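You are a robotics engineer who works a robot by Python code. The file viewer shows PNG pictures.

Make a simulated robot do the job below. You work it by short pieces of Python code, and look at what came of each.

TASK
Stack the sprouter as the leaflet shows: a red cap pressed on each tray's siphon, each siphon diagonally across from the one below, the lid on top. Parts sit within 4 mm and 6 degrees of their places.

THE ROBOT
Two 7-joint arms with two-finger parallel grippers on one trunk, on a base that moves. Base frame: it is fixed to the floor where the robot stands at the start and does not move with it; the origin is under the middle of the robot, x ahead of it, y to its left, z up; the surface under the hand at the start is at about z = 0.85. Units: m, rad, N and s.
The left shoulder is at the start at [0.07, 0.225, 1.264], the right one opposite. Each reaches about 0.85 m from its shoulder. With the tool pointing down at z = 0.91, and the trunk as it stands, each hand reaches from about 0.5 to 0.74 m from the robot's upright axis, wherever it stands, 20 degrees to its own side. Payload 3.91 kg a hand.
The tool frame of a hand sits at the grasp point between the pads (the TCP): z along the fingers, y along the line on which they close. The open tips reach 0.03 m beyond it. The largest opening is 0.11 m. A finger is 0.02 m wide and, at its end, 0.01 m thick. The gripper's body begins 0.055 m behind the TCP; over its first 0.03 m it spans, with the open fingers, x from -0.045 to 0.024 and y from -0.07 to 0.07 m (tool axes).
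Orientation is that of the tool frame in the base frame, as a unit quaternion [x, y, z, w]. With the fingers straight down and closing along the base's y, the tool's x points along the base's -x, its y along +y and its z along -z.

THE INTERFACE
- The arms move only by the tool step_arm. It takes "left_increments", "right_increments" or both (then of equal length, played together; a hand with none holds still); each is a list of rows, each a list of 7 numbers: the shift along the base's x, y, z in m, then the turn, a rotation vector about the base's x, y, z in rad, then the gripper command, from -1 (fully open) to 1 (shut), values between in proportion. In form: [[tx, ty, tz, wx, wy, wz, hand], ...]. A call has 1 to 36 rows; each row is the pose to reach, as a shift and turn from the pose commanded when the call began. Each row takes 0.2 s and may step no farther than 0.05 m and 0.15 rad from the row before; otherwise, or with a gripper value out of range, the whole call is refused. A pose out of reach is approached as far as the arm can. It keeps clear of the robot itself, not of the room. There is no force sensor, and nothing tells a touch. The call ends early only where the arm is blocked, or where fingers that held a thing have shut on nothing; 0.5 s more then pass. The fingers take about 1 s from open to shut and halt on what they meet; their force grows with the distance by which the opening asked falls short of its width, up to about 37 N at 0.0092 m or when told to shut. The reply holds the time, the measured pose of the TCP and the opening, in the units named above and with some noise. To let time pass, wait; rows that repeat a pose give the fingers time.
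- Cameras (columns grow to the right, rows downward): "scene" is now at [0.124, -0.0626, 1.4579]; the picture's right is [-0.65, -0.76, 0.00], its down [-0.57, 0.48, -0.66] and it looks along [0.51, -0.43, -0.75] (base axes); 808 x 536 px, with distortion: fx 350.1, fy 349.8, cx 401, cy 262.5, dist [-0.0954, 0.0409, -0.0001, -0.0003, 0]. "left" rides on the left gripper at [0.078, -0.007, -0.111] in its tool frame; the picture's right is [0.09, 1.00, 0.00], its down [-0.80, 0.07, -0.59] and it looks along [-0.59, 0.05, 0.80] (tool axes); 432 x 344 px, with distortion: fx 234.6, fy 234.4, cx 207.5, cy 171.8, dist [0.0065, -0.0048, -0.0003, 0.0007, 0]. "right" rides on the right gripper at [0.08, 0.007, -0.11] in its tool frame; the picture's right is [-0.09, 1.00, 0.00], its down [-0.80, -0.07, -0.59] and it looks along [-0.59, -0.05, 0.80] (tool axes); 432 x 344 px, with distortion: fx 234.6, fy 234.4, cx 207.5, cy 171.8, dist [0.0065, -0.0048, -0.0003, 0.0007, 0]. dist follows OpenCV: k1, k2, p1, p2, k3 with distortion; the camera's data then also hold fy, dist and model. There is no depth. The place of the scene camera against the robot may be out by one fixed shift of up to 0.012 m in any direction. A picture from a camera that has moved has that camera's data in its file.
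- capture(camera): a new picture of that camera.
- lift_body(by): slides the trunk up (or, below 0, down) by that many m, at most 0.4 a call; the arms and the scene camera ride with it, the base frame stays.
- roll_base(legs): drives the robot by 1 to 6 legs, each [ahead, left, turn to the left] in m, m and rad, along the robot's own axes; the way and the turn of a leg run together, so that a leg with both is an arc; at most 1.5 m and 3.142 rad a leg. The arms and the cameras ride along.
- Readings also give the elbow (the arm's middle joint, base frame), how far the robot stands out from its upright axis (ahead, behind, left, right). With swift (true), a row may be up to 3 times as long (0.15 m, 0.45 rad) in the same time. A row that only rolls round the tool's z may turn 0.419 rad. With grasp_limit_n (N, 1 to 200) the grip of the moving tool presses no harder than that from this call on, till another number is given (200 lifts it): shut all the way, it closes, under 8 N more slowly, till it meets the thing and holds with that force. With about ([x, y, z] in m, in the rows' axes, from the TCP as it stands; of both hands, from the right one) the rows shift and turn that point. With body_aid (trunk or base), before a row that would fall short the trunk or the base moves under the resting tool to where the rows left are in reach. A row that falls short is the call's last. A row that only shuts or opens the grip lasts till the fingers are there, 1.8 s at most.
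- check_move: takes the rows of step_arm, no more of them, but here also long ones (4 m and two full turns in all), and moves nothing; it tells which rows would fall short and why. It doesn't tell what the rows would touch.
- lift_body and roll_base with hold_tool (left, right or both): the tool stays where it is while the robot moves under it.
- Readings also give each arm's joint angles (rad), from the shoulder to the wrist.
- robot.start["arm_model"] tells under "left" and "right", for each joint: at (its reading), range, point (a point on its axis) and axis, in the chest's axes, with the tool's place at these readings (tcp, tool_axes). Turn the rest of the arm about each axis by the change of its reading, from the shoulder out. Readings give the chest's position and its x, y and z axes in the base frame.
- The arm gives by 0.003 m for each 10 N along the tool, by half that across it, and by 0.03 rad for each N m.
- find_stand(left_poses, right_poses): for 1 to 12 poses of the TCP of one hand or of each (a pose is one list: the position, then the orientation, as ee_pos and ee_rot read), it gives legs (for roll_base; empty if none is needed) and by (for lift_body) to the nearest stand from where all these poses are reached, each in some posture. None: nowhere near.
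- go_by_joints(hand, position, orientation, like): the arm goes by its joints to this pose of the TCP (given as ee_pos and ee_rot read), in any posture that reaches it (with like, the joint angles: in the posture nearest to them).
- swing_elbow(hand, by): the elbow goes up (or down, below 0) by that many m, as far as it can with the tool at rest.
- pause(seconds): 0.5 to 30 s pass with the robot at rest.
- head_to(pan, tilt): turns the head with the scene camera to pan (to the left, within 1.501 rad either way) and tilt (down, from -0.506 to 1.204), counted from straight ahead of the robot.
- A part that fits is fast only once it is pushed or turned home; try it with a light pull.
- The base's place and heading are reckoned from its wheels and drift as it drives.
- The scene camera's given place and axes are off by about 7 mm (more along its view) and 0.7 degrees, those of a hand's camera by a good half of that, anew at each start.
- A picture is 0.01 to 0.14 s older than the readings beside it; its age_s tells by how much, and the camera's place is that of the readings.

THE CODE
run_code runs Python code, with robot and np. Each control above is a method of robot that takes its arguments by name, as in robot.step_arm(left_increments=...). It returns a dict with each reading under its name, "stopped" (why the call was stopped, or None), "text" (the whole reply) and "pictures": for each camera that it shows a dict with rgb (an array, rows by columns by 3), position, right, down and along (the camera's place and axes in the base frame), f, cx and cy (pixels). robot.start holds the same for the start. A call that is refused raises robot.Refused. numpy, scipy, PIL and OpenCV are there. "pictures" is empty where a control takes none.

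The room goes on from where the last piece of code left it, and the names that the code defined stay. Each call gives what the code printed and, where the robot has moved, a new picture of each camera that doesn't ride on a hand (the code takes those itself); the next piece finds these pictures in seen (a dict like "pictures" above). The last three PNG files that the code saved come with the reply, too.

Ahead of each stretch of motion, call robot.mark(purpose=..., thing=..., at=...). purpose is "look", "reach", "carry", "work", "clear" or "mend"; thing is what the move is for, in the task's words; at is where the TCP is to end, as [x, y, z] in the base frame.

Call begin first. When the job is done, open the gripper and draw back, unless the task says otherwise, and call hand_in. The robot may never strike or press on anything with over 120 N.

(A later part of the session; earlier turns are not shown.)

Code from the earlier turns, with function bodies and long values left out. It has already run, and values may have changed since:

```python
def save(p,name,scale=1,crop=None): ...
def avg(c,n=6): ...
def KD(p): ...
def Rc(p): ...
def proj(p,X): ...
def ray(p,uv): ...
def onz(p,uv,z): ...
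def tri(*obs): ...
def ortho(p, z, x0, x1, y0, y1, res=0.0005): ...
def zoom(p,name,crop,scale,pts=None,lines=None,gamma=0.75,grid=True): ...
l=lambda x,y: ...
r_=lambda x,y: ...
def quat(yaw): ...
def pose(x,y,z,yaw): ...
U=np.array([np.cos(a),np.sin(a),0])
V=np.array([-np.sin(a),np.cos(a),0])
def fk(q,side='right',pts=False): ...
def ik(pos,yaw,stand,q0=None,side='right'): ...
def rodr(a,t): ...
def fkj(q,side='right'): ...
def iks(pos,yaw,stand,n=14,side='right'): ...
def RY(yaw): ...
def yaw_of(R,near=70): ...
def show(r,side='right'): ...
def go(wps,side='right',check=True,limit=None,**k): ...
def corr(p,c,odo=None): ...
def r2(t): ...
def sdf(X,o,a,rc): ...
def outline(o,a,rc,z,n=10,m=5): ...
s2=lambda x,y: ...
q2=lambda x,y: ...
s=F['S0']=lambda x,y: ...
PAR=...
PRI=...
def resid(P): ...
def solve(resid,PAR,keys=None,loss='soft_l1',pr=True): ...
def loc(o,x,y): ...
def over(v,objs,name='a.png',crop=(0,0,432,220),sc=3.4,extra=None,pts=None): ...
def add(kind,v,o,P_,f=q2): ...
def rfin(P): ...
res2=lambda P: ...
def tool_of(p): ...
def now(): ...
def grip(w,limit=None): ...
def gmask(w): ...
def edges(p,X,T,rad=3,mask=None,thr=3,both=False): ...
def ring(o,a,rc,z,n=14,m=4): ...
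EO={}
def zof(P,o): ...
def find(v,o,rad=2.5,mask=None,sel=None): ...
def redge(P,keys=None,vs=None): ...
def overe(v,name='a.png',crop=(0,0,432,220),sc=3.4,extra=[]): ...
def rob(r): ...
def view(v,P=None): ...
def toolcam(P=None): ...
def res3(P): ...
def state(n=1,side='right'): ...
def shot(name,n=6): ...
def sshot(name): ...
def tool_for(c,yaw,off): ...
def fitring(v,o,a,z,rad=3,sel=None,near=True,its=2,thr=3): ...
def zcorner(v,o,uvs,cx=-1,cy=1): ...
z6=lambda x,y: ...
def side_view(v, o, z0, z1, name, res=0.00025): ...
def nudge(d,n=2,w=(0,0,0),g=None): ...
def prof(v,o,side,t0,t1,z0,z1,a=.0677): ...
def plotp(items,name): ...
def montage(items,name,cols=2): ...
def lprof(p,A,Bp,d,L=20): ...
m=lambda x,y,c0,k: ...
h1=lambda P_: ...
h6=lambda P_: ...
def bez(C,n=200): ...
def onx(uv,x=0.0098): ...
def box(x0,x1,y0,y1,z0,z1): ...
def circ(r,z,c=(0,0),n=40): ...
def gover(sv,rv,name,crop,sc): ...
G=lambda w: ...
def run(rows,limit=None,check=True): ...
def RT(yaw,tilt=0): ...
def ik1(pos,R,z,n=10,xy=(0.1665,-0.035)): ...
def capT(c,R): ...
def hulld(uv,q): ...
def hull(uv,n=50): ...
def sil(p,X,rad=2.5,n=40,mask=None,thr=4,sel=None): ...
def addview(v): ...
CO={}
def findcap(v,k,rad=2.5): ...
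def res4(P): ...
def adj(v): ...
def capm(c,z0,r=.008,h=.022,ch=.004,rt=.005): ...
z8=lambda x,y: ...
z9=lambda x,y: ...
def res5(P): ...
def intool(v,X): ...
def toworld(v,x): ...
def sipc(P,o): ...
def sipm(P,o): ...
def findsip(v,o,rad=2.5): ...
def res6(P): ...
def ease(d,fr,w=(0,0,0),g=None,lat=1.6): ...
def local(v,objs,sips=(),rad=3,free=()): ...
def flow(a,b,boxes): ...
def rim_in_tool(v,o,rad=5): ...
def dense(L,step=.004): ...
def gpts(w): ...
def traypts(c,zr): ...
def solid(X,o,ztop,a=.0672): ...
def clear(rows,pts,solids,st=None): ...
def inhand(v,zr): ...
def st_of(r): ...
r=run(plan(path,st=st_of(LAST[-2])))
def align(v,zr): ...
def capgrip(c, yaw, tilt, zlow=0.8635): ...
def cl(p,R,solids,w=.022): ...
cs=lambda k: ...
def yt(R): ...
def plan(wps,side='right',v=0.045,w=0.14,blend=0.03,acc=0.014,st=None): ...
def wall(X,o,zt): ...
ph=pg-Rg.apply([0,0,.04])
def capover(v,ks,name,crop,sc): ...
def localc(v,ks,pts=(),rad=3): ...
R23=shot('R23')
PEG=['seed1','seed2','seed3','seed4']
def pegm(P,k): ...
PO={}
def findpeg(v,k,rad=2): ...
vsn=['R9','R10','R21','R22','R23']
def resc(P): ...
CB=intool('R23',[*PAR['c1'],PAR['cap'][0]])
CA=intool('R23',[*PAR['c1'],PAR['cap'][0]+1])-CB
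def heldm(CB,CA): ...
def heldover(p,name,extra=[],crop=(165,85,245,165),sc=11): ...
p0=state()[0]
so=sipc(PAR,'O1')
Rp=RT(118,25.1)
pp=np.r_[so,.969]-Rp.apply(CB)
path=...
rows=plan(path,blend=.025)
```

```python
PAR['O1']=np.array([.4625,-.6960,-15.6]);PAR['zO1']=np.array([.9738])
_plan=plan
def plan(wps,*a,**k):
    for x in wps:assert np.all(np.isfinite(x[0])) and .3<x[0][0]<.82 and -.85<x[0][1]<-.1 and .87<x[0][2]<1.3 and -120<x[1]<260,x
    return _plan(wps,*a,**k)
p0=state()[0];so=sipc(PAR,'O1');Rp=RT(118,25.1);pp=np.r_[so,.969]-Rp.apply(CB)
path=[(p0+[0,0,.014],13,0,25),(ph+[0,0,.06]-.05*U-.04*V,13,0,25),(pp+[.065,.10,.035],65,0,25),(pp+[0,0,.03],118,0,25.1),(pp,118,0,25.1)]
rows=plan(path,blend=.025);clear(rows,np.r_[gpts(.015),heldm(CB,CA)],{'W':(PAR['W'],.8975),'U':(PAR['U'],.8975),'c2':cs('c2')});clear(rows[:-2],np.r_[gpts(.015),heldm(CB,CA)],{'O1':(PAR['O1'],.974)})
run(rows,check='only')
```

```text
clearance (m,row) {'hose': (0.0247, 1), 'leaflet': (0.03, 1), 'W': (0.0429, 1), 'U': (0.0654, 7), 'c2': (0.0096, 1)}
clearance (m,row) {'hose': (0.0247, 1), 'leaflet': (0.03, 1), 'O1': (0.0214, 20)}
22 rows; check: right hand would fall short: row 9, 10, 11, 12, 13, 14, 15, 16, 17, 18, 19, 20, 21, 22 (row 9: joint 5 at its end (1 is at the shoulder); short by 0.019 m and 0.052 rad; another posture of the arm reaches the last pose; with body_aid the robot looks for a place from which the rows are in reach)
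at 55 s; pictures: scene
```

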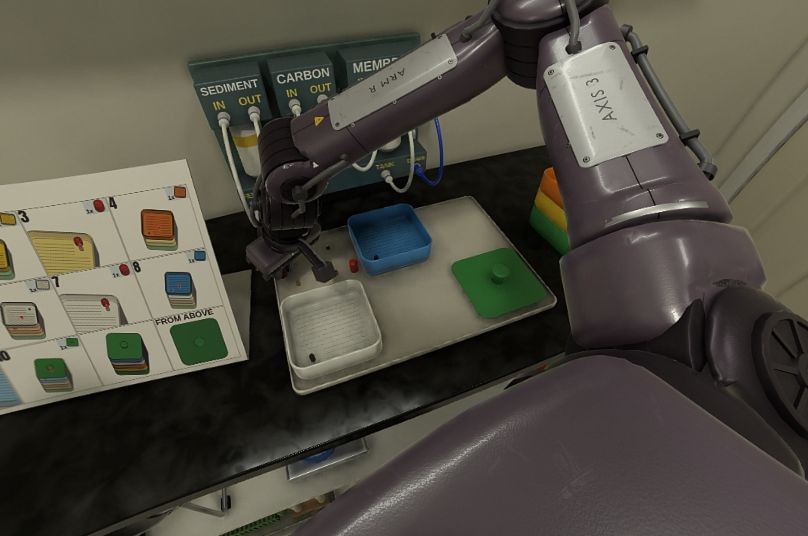

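```python
path=[(p0+[0,0,.014],13,0,25),(ph+[0,0,.06]-.05*U-.04*V,13,0,23),(pp+[.075,.14,.03],65,0,6),(pp+[0,0,.03],118,0,25.1),(pp,118,0,25.1)]
rows=plan(path,blend=.025);clear(rows[:-2],np.r_[gpts(.015),heldm(CB,CA)],{'W':(PAR['W'],.8975),'U':(PAR['U'],.8975),'c2':cs('c2'),'O1':(PAR['O1'],.974)})
c=robot.check_move(right_increments=rows+[list(map(float,np.array(rows[-1])-[0,0,.036,0,0,0,0]))]);print(c['text'])
if 'every row' in c['text']:
    robot.mark(purpose='carry',thing='red cap',at=[*map(float,pp)])
    r=run(rows)
    R24=shot('R24');S24=sshot('S24');p=view('R24');print(yt(state()[1]))
    heldover(R24,'a.png',list(proj(p,sipm(PAR,'O1')).reshape(3,-1,2)),(165,75,245,160),10);zoom(R24,'b.png',(0,0,432,220),3.4);zoom(S24,'c.png',(515,100,675,265),6)
```

```text
clearance (m,row) {'hose': (0.0247, 1), 'leaflet': (0.0301, 1), 'W': (0.0427, 4), 'U': (0.0645, 7), 'c2': (0.0096, 1), 'O1': (0.0209, 20)}
every row is in reach
22 rows; check: every row is in reach
t 60.3 pos [0.4421, -0.6633, 1.0059] yaw 117.77 tilt [0.3938 0.2075] w 0.0145 q [-0.438, 2.396, -0.717, 1.278, -0.911, 1.421, -0.726] chest [0.1664, -0.0359, 1.1531] stop None
R24 tool [ 0.4428 -0.664   1.0056] yaw 117.81 tilt [0.3929 0.2082]
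(np.float64(117.81159616972565), np.float64(25.475250514031973))
at 60 s; pictures: scene, a.png, b.png, c.png
```

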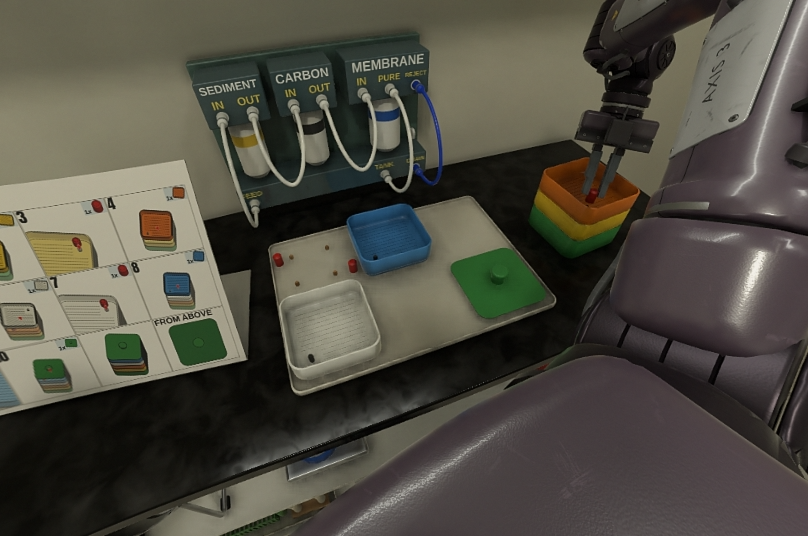

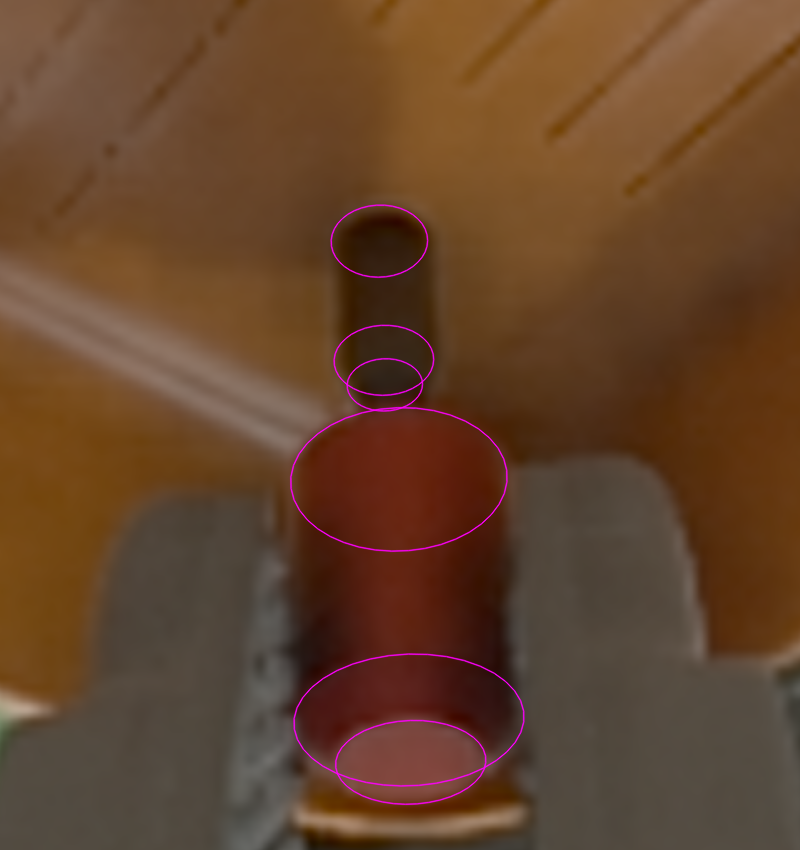

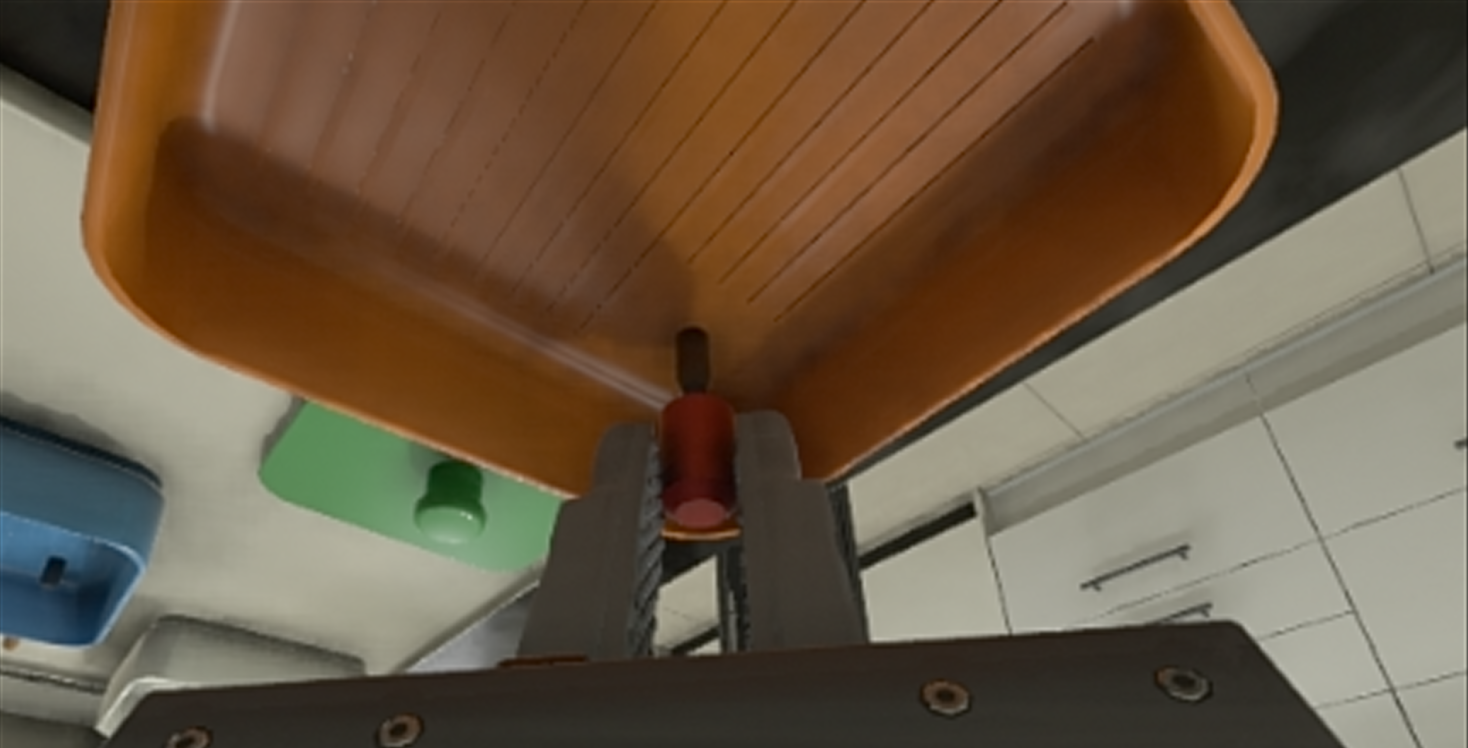

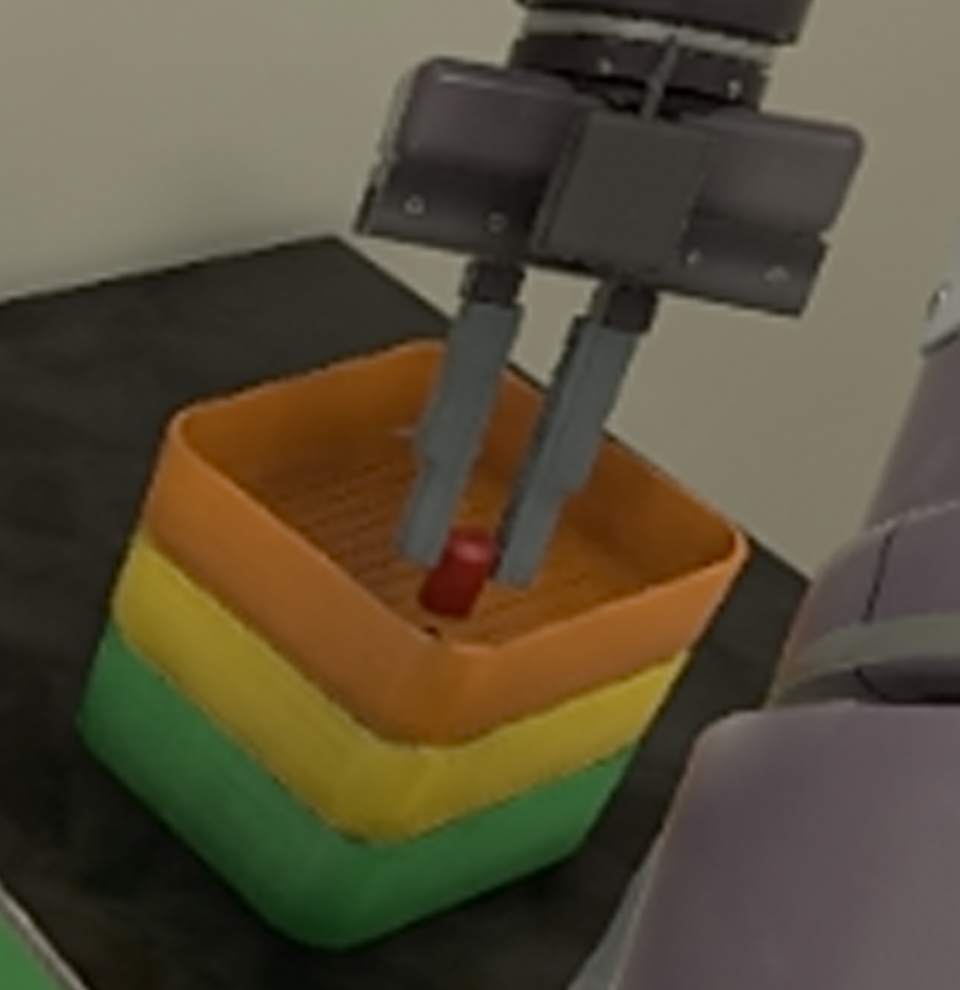

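```python
def aim(v,sv,o,CB,CA,ymax=114,ssel=None,rad=3):
    addview(v);addview(sv)
    for it in range(2):
        find(v,o,rad if it==0 else 1.5);find(sv,o,1.5,sel=ssel)
        e=sil(view(v),sipm(PAR,o),2 if it==0 else 1.5,30,sel=lambda q:q[1]<ymax,thr=2)
        f=lambda P:np.concatenate([P['d'+x]/PRI['d'+x] for x in(v,sv)]+[.5*rob(redge(P,[(v,o),(sv,o)]))]+([.7*rob(hulld(proj(view(v,P),sipm(P,o)),e)/.35)] if len(e) else []))
        S=solve(f,PAR,['d'+v,'d'+sv,o,'z'+o],loss='linear',pr=False)
    top=np.r_[sipc(PAR,o),PAR['z'+o][0]-PAR['sip'][1]+PAR['sip'][3]];d=toworld(v,CB)-top
    print(o,PAR[o].round(4),PAR['z'+o].round(4),'d',PAR['d'+v].round(4),PAR['d'+sv].round(4),'rms',np.sqrt(np.mean(S.fun**2)).round(2),len(e));print('cap bottom - siphon top',d.round(4),'axis',(toworld(v,CB+CA)-toworld(v,CB)).round(4));return d,top
d,top=aim('R24','S24','O1',CB,CA)
p=view('S24');zoom(S24,'a.png',(570,175,615,220),20,lines=[hull(proj(p,np.array([toworld('R24',x) for x in heldm(CB,CA)]))),hull(proj(p,sipm(PAR,'O1')))]);overe('R24','b.png')
```

```text
O1 [  0.462   -0.6964 -15.9173] [0.9745] d [-0.     -0.      0.0002  0.0002  0.     -0.0002] [ 0.0001 -0.0002 -0.      0.0003  0.0001  0.0001] rms 0.42 24
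cap bottom - siphon top [ 0.0008 -0.0027  0.0111] axis [ 0.0018 -0.0063  1.    ]
at 60 s; pictures: a.png, b.png
```

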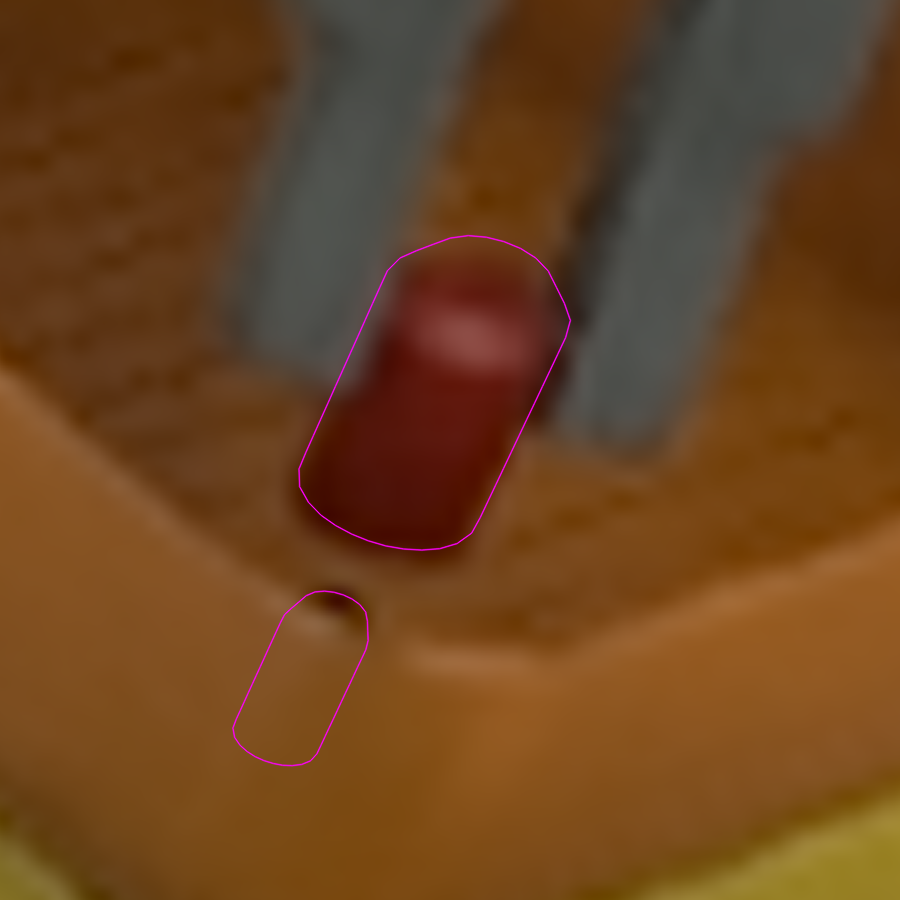

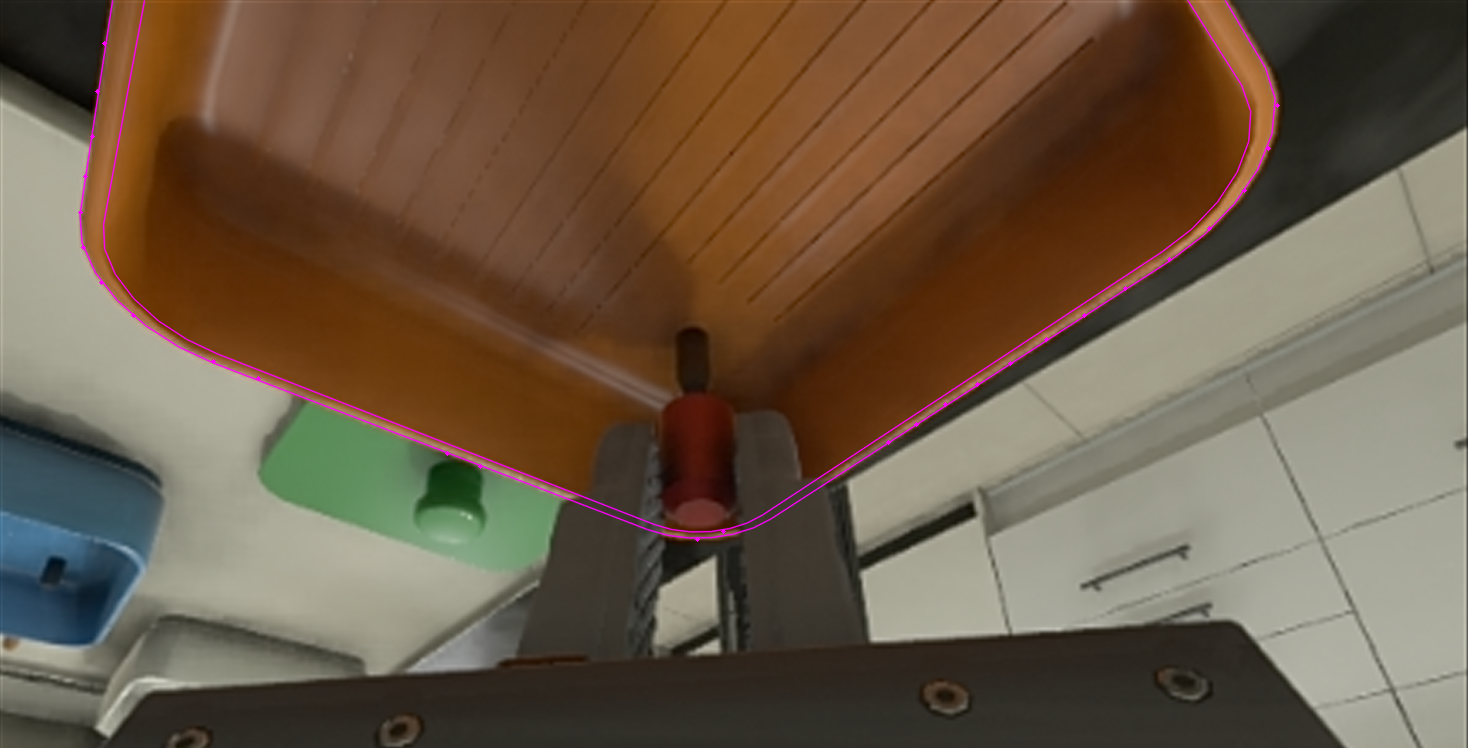

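```python
los=CB-toolcam()['position'];los/=np.linalg.norm(los);CB0=CB.copy();CB=CB0+los*.0009
ease([-.0004,.002,-.008],[.4,.8,1],lat=1.5)
R25=shot('R25');S25=sshot('S25');d,top=aim('R25','S25','O1',CB,CA)
p=view('S25');zoom(S25,'a.png',(570,175,615,220),20,lines=[hull(proj(p,np.array([toworld('R25',x) for x in heldm(CB,CA)]))),hull(proj(p,sipm(PAR,'O1')))])
heldover(R25,'b.png',list(proj(view('R25'),sipm(PAR,'O1')).reshape(3,-1,2)),(165,75,245,160),10)
```

```text
3 rows; check: every row is in reach
t 62.0 pos [0.4413, -0.6574, 0.9981] yaw 117.91 tilt [0.3917 0.209 ] w 0.0145 q [-0.414, 2.382, -0.705, 1.307, -0.92, 1.382, -0.714] chest [0.1663, -0.0359, 1.1531] stop None
R25 tool [ 0.4416 -0.6584  0.9983] yaw 117.88 tilt [0.3909 0.2083]
O1 [  0.462   -0.6963 -15.7483] [0.9749] d [-0.     -0.0001  0.0003  0.0003 -0.0001 -0.0004] [ 0.0001 -0.0002 -0.      0.0006 -0.      0.0001] rms 0.47 20
cap bottom - siphon top [-0.0006  0.0034  0.0028] axis [ 0.0012 -0.0046  1.    ]
at 62 s; pictures: scene, a.png, b.png
```

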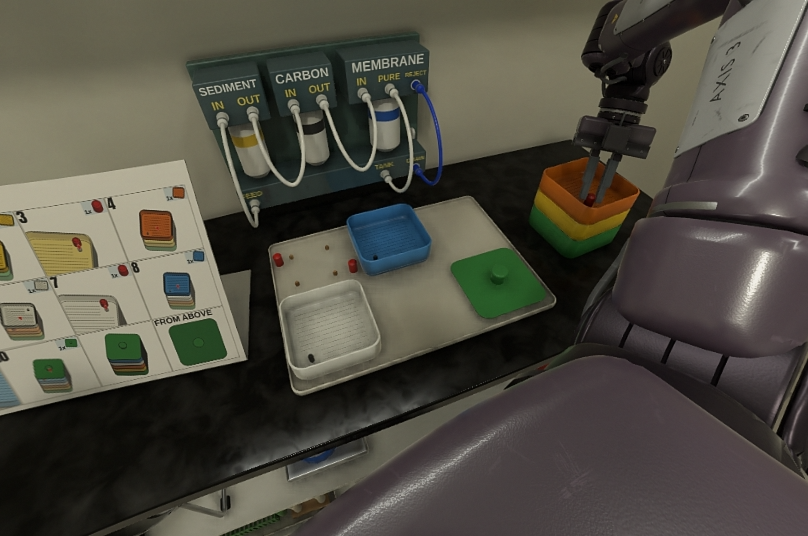

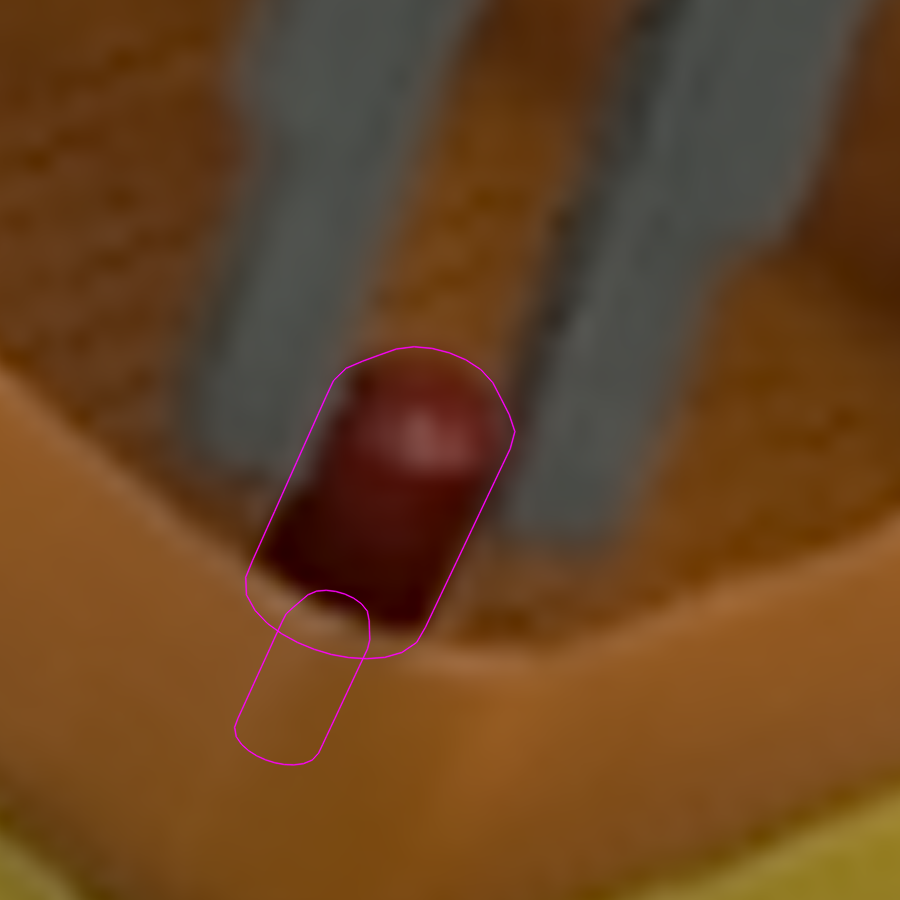

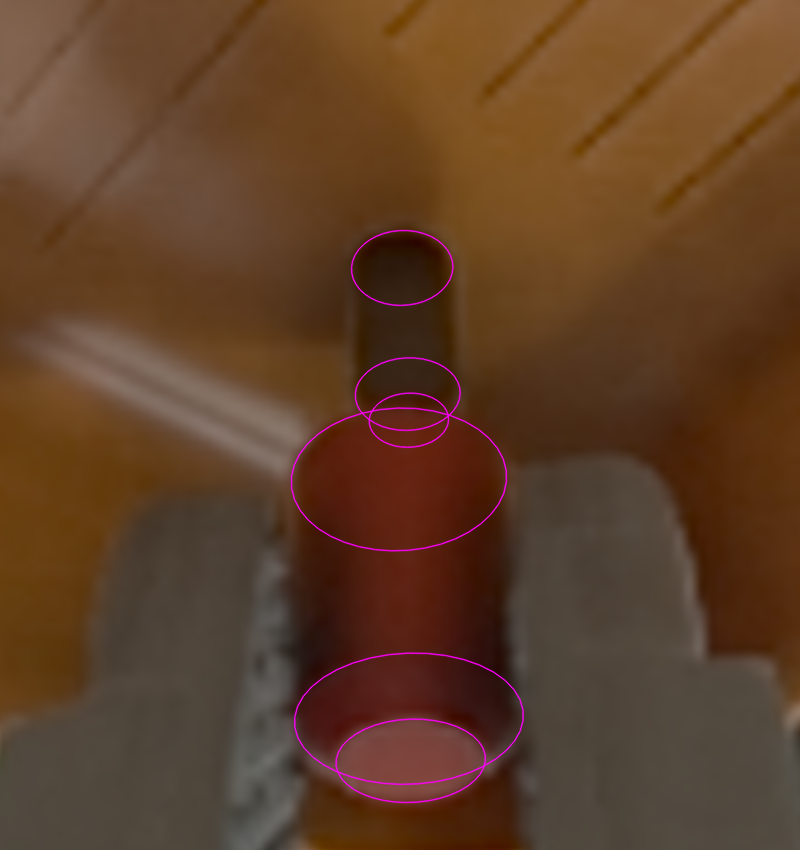

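```python
ease([.0005,-.003,-.0008],[.6,1],lat=1.5)
R26=shot('R26');S26=sshot('S26');d,top=aim('R26','S26','O1',CB,CA)
p=view('S26');zoom(S26,'a.png',(570,175,615,220),16,lines=[hull(proj(p,np.array([toworld('R26',x) for x in heldm(CB,CA)]))),hull(proj(p,sipm(PAR,'O1')))])
heldover(R26,'b.png',list(proj(view('R26'),sipm(PAR,'O1')).reshape(3,-1,2)),(165,75,245,160),9)
```

```text
2 rows; check: every row is in reach
t 62.6 pos [0.4417, -0.6615, 0.9974] yaw 117.77 tilt [0.3938 0.2075] w 0.0145 q [-0.429, 2.379, -0.703, 1.29, -0.913, 1.393, -0.714] chest [0.1664, -0.0362, 1.1531] stop None
R26 tool [ 0.4426 -0.6621  0.9965] yaw 117.84 tilt [0.3932 0.2075]
O1 [  0.4621  -0.6967 -15.8447] [0.974] d [-0.      0.      0.0001  0.0002  0.0001 -0.    ] [ 0.0001 -0.0001  0.      0.0001 -0.0002  0.0002] rms 0.47 16
cap bottom - siphon top [0.0003 0.0001 0.002 ] axis [ 0.0012 -0.0067  1.    ]
at 63 s; pictures: scene, a.png, b.png
```

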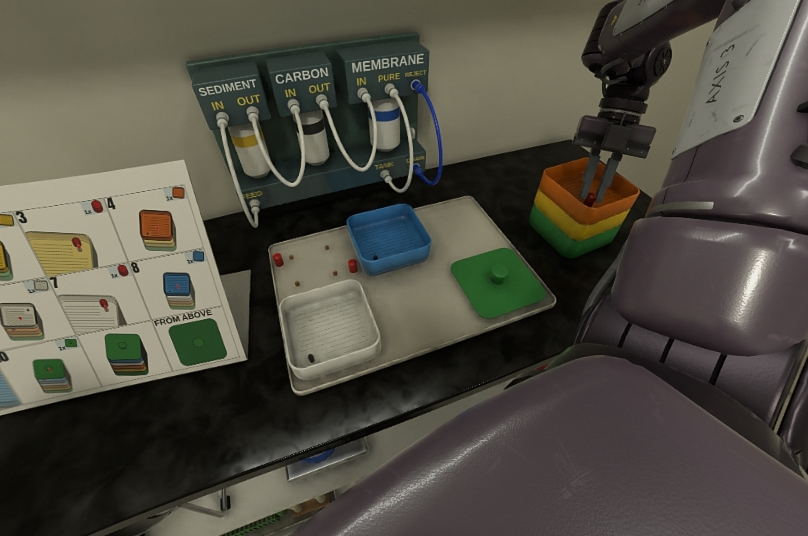

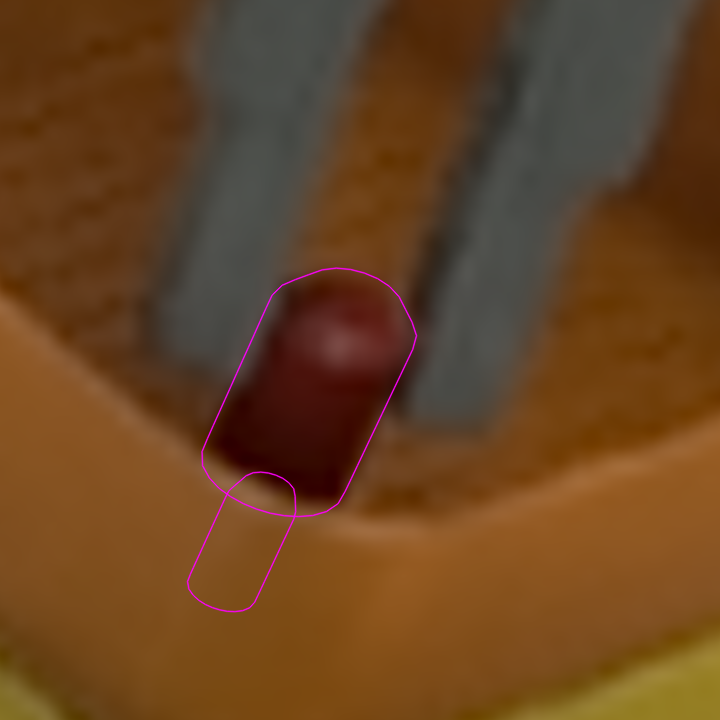

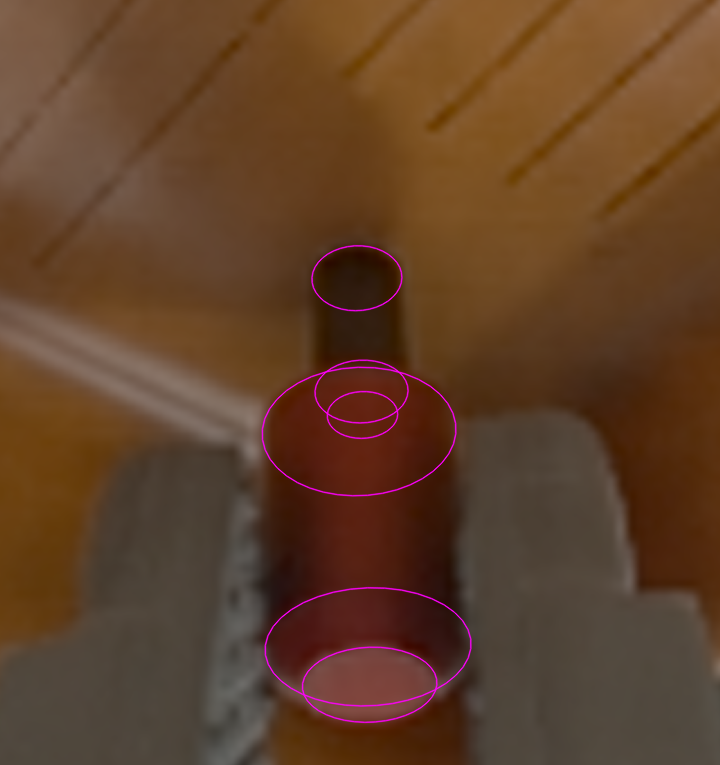

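```python
robot.mark(purpose='work',thing='red cap on the orange tray siphon',at=[0.4424,-0.662,0.980])
ease([-.0002,0,-.007],[.3,.65,1],lat=5)
R27=shot('R27');S27=sshot('S27');d,top=aim('R27','S27','O1',CB,CA,ymax=113)
heldover(R27,'b.png',list(proj(view('R27'),sipm(PAR,'O1')).reshape(3,-1,2)),(165,75,245,160),9)
```

```text
3 rows; check: every row is in reach
t 63.5 pos [0.4424, -0.6624, 0.989] yaw 117.77 tilt [0.3938 0.2075] w 0.0145 q [-0.433, 2.363, -0.696, 1.29, -0.909, 1.377, -0.709] chest [0.1663, -0.0359, 1.1531] stop None
R27 tool [ 0.4421 -0.6626  0.9891] yaw 117.88 tilt [0.3929 0.2082]
O1 [  0.4624  -0.6963 -15.6382] [0.9733] d [ 0.0001  0.0001 -0.0001  0.0004  0.     -0.    ] [-0.0001  0.      0.0001 -0.0005 -0.0008  0.0003] rms 0.58 8
cap bottom - siphon top [-0.0003 -0.0008 -0.0046] axis [ 0.0014 -0.0064  1.    ]
at 64 s; pictures: scene, b.png
```

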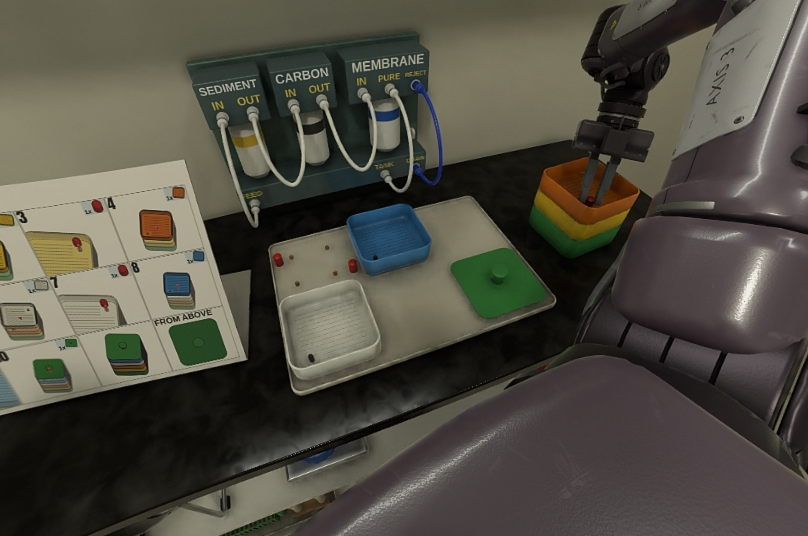

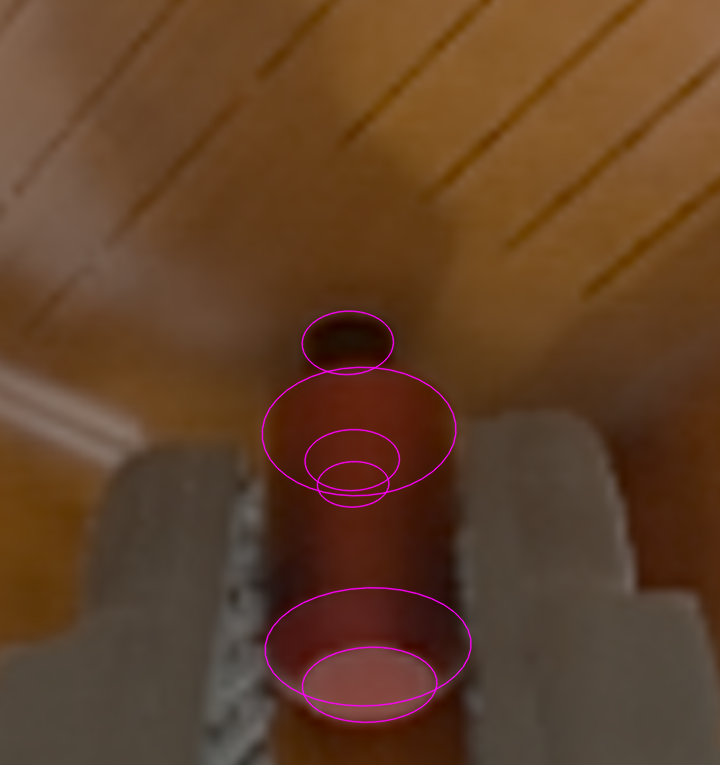

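```python
ease([0,.001,-.0155],[.3,.58,.8,.92,1],lat=1.2)
R28=shot('R28');S28=sshot('S28');rim_in_tool('R28','O1');local('R28',['O1']);print('cap bottom - floor',(toworld('R28',CB)-np.r_[sipc(PAR,'O1'),PAR['zO1'][0]-PAR['sip'][1]]).round(4))
heldover(R28,'b.png',[],(165,75,245,160),9);montage([(S27,(520,130,650,265),5.5),(S28,(520,130,650,265),5.5)],'c.png')
```

```text
5 rows; check: every row is in reach
t 64.7 pos [0.4415, -0.6618, 0.9804] yaw 117.78 tilt [0.3874 0.2088] w 0.0145 q [-0.443, 2.34, -0.677, 1.286, -0.904, 1.351, -0.693] chest [0.1649, -0.0358, 1.154] stop None
R28 tool [ 0.4416 -0.6618  0.98  ] yaw 117.83 tilt [0.3882 0.2082]
R28 O1 [  0.4617  -0.6968 -15.6583   0.9733] rim over siphon in tool [-0.0093 -0.0001  0.0118]
R28 d [-0.0007  0.0001  0.0001  0.0001 -0.0002 -0.0001] rms 0.48 34
cap bottom - floor [-0.0002  0.0003  0.001 ]
at 65 s; pictures: scene, b.png, c.png
```

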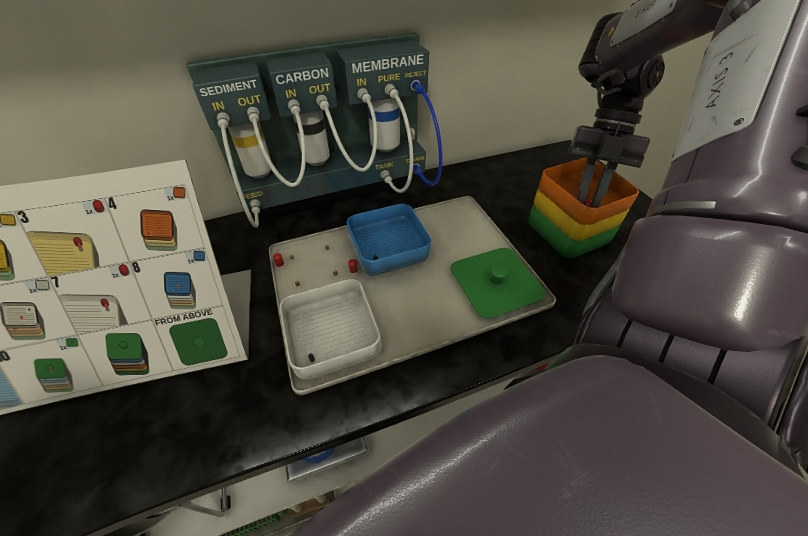

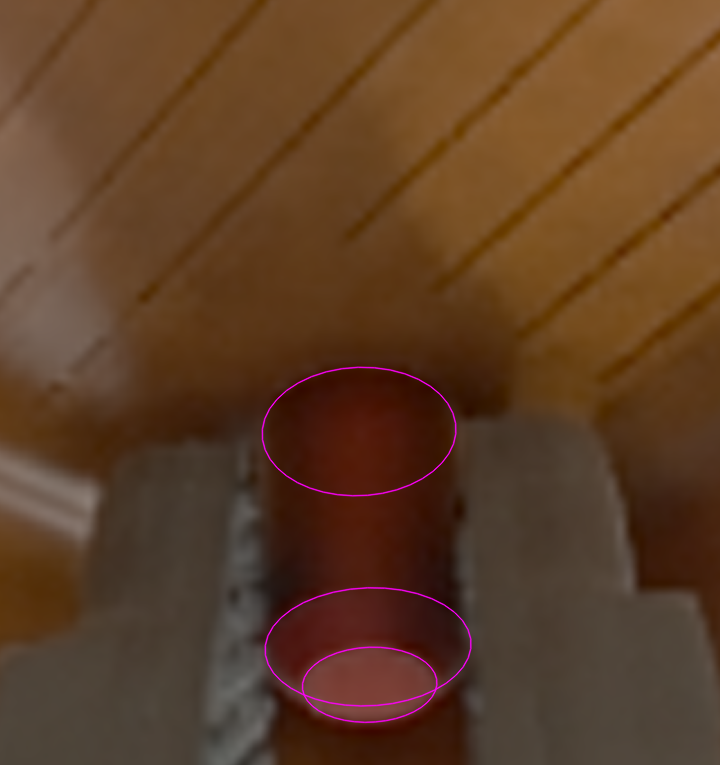

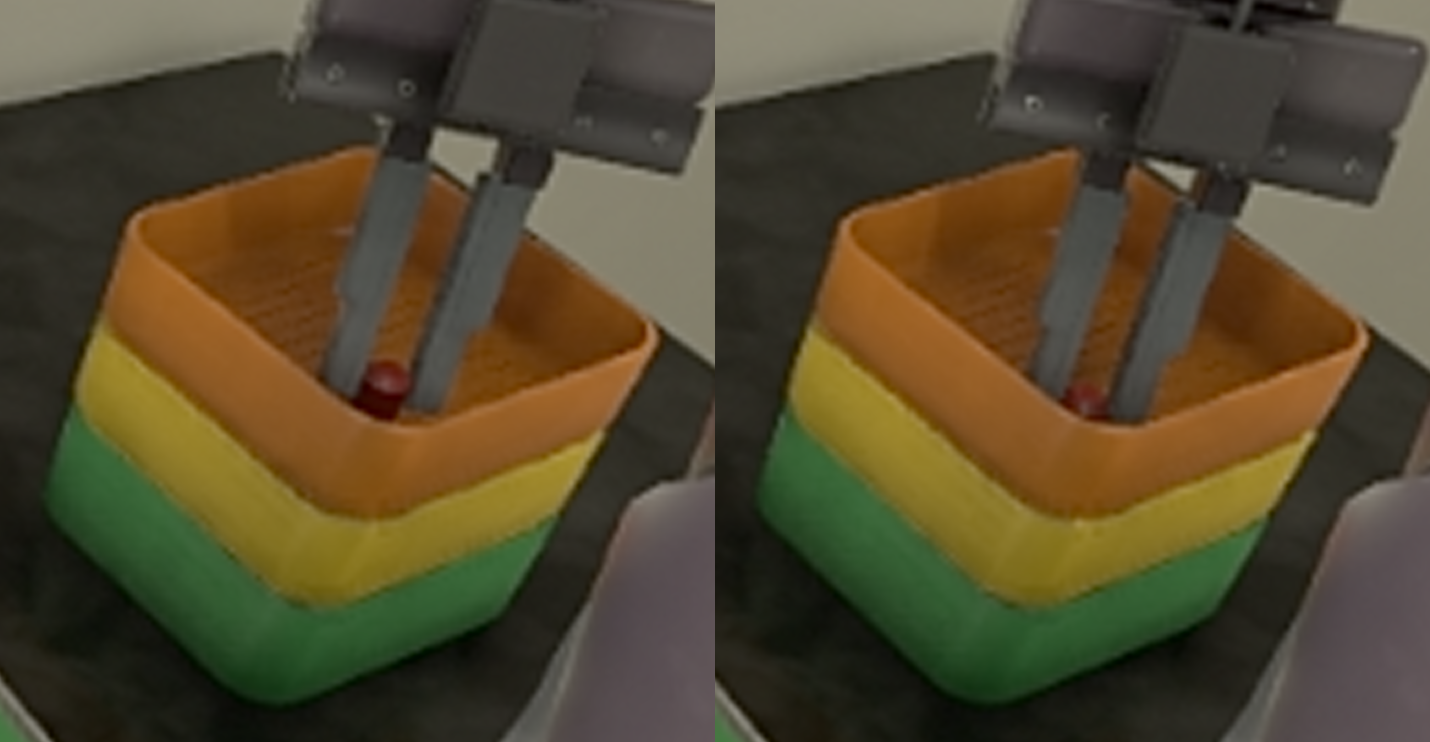

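```python
ease([0,-.0003,.0088],[.6,1])
R29=shot('R29');S29=sshot('S29');rim_in_tool('R28','O1');rim_in_tool('R29','O1')
print('shift of floor grooves, of cap (px)',flow(R28,R29,[(170,50,290,105),(195,112,218,158)]))
montage([(R28,(100,40,432,180),4),(R29,(100,40,432,180),4)],'a.png',1);montage([(S28,(520,130,650,265),5.5),(S29,(520,130,650,265),5.5)],'c.png')
```

```text
2 rows; check: every row is in reach
t 65.5 pos [0.4417, -0.6593, 0.9844] yaw 117.94 tilt [0.3933 0.208 ] w 0.0145 q [-0.431, 2.351, -0.688, 1.295, -0.906, 1.36, -0.698] chest [0.1657, -0.0359, 1.1525] stop None
R29 tool [ 0.4421 -0.6603  0.9832] yaw 117.97 tilt [0.3934 0.2084]
R28 O1 [  0.4624  -0.6964 -15.6516   0.9733] rim over siphon in tool [-0.0093 -0.0001  0.0118]
R29 O1 [  0.4623  -0.6952 -15.7084   0.9763] rim over siphon in tool [-0.0092 -0.0002  0.0121]
shift of floor grooves, of cap (px) [[0.029999999329447746, -0.11999999731779099], [0.019999999552965164, -0.0]]
at 66 s; pictures: scene, a.png, c.png
```

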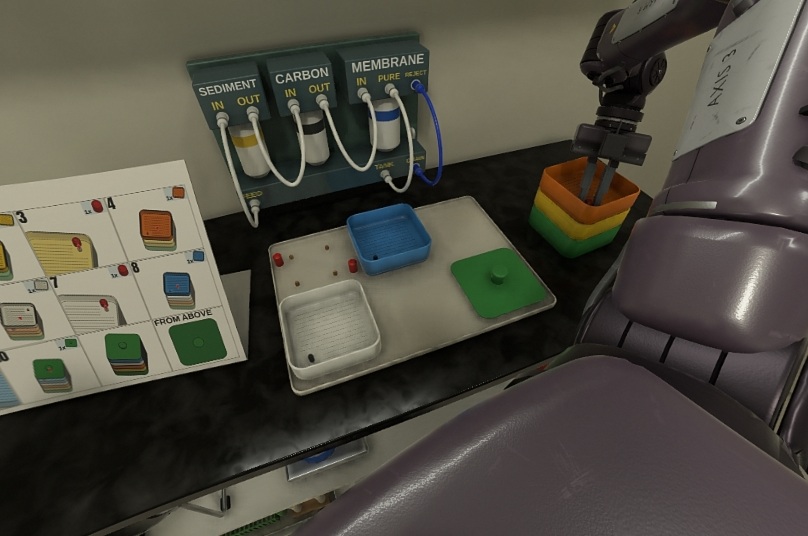

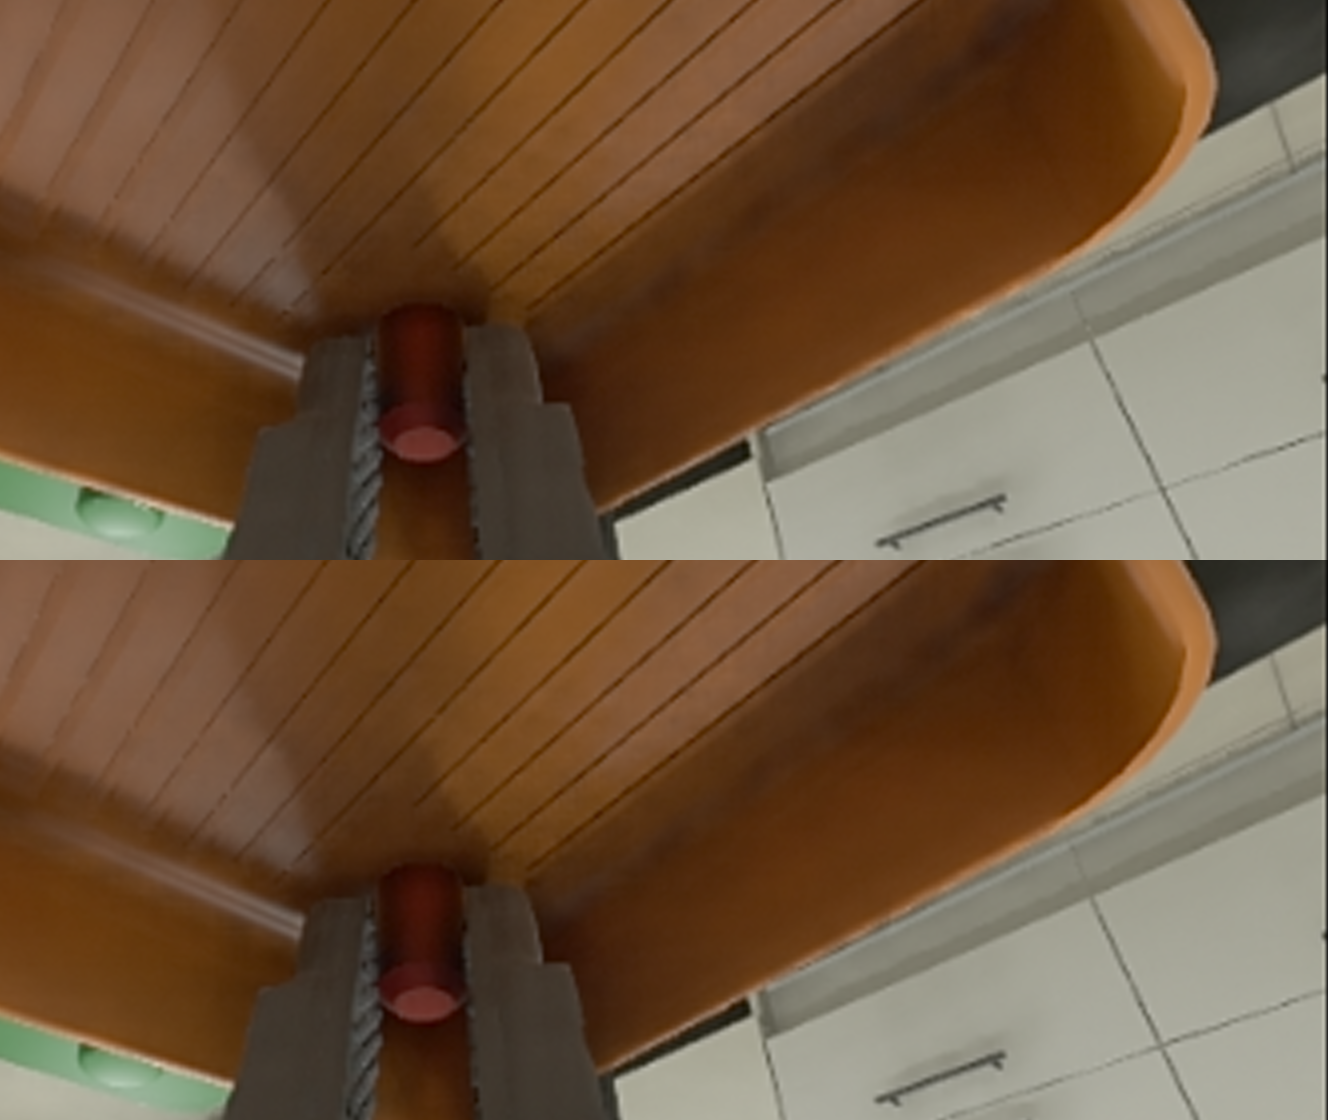

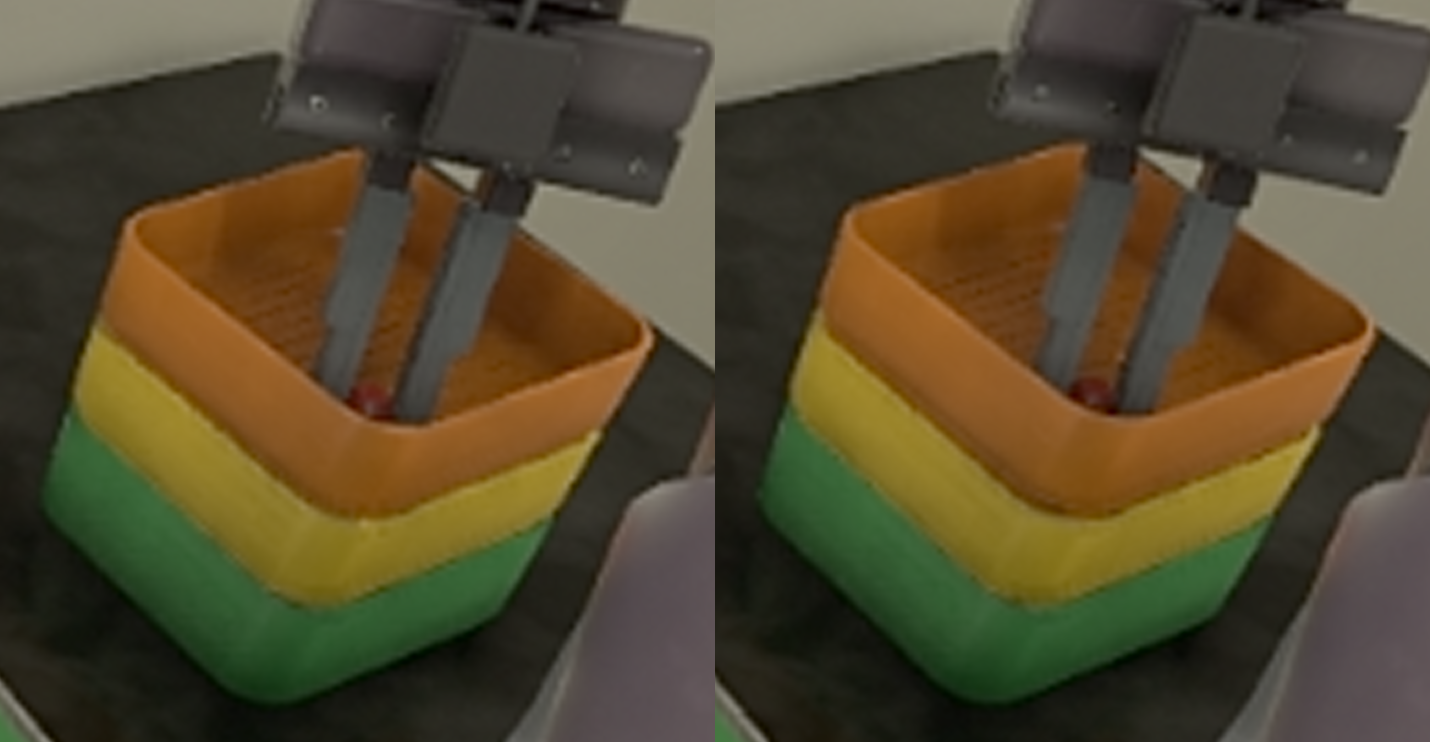

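```python
run([[0,-.0005,-.0036,0,0,0,1],[0,-.0005,-.0036,0,0,0,G(.0215)]],check=False)
R30=shot('R30');rim_in_tool('R30','O1')
p0=state()[0];g=loc('W',0,-.0657);yw=PAR['W'][2]+180
rows=plan([(p0+[.003,-.005,.052],118,.0215,25),((*(p0[:2]*.6+g*.4),1.025),135,.024,0),((*(p0[:2]*.1+g*.9),.985),yw-3,.024),((*g,0.95),yw,.024)])
clear(rows[3:],gpts(.022),{'W':(PAR['W'],.8975)})
robot.mark(purpose='reach',thing='white tray',at=[*map(float,g),0.902])
r=run(rows)
if r:
    R31=shot('R31');S31=sshot('S31');local('R31',['W']);overe('R31','b.png');print(adj('R31'))
```

```text
t 66.4 pos [0.4422, -0.6615, 0.9801] yaw 117.91 tilt [0.3917 0.209 ] w 0.0217 q [-0.436, 2.34, -0.681, 1.292, -0.902, 1.351, -0.693] chest [0.1659, -0.036, 1.1526] stop None
R30 tool [ 0.4424 -0.6628  0.9794] yaw 117.94 tilt [0.3915 0.2073]
R30 O1 [  0.4621  -0.6972 -15.3384   0.9741] rim over siphon in tool [-0.0105  0.0003  0.0109]
clearance (m,row) {'hose': (0.087, 7), 'leaflet': (0.14, 12), 'W': (0.0225, 12)}
15 rows; check: every row is in reach
t 70.6 pos [0.5485, -0.2441, 0.9509] yaw 160.19 tilt [-0.0027 -0.0036] w 0.0249 q [-0.635, 2.381, 0.705, 2.246, -1.077, 0.401, 0.073] chest [0.1668, -0.0334, 1.1541] stop None
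R31 tool [ 0.5488 -0.2447  0.9515] yaw 160.28 tilt [-0.0031 -0.0033]
R31 d [-0.0002 -0.0002  0.0012  0.0001  0.0009 -0.    ] rms 0.37 59
[-0.00044098  0.00031053 -0.00106332]
at 71 s; pictures: scene, b.png
```

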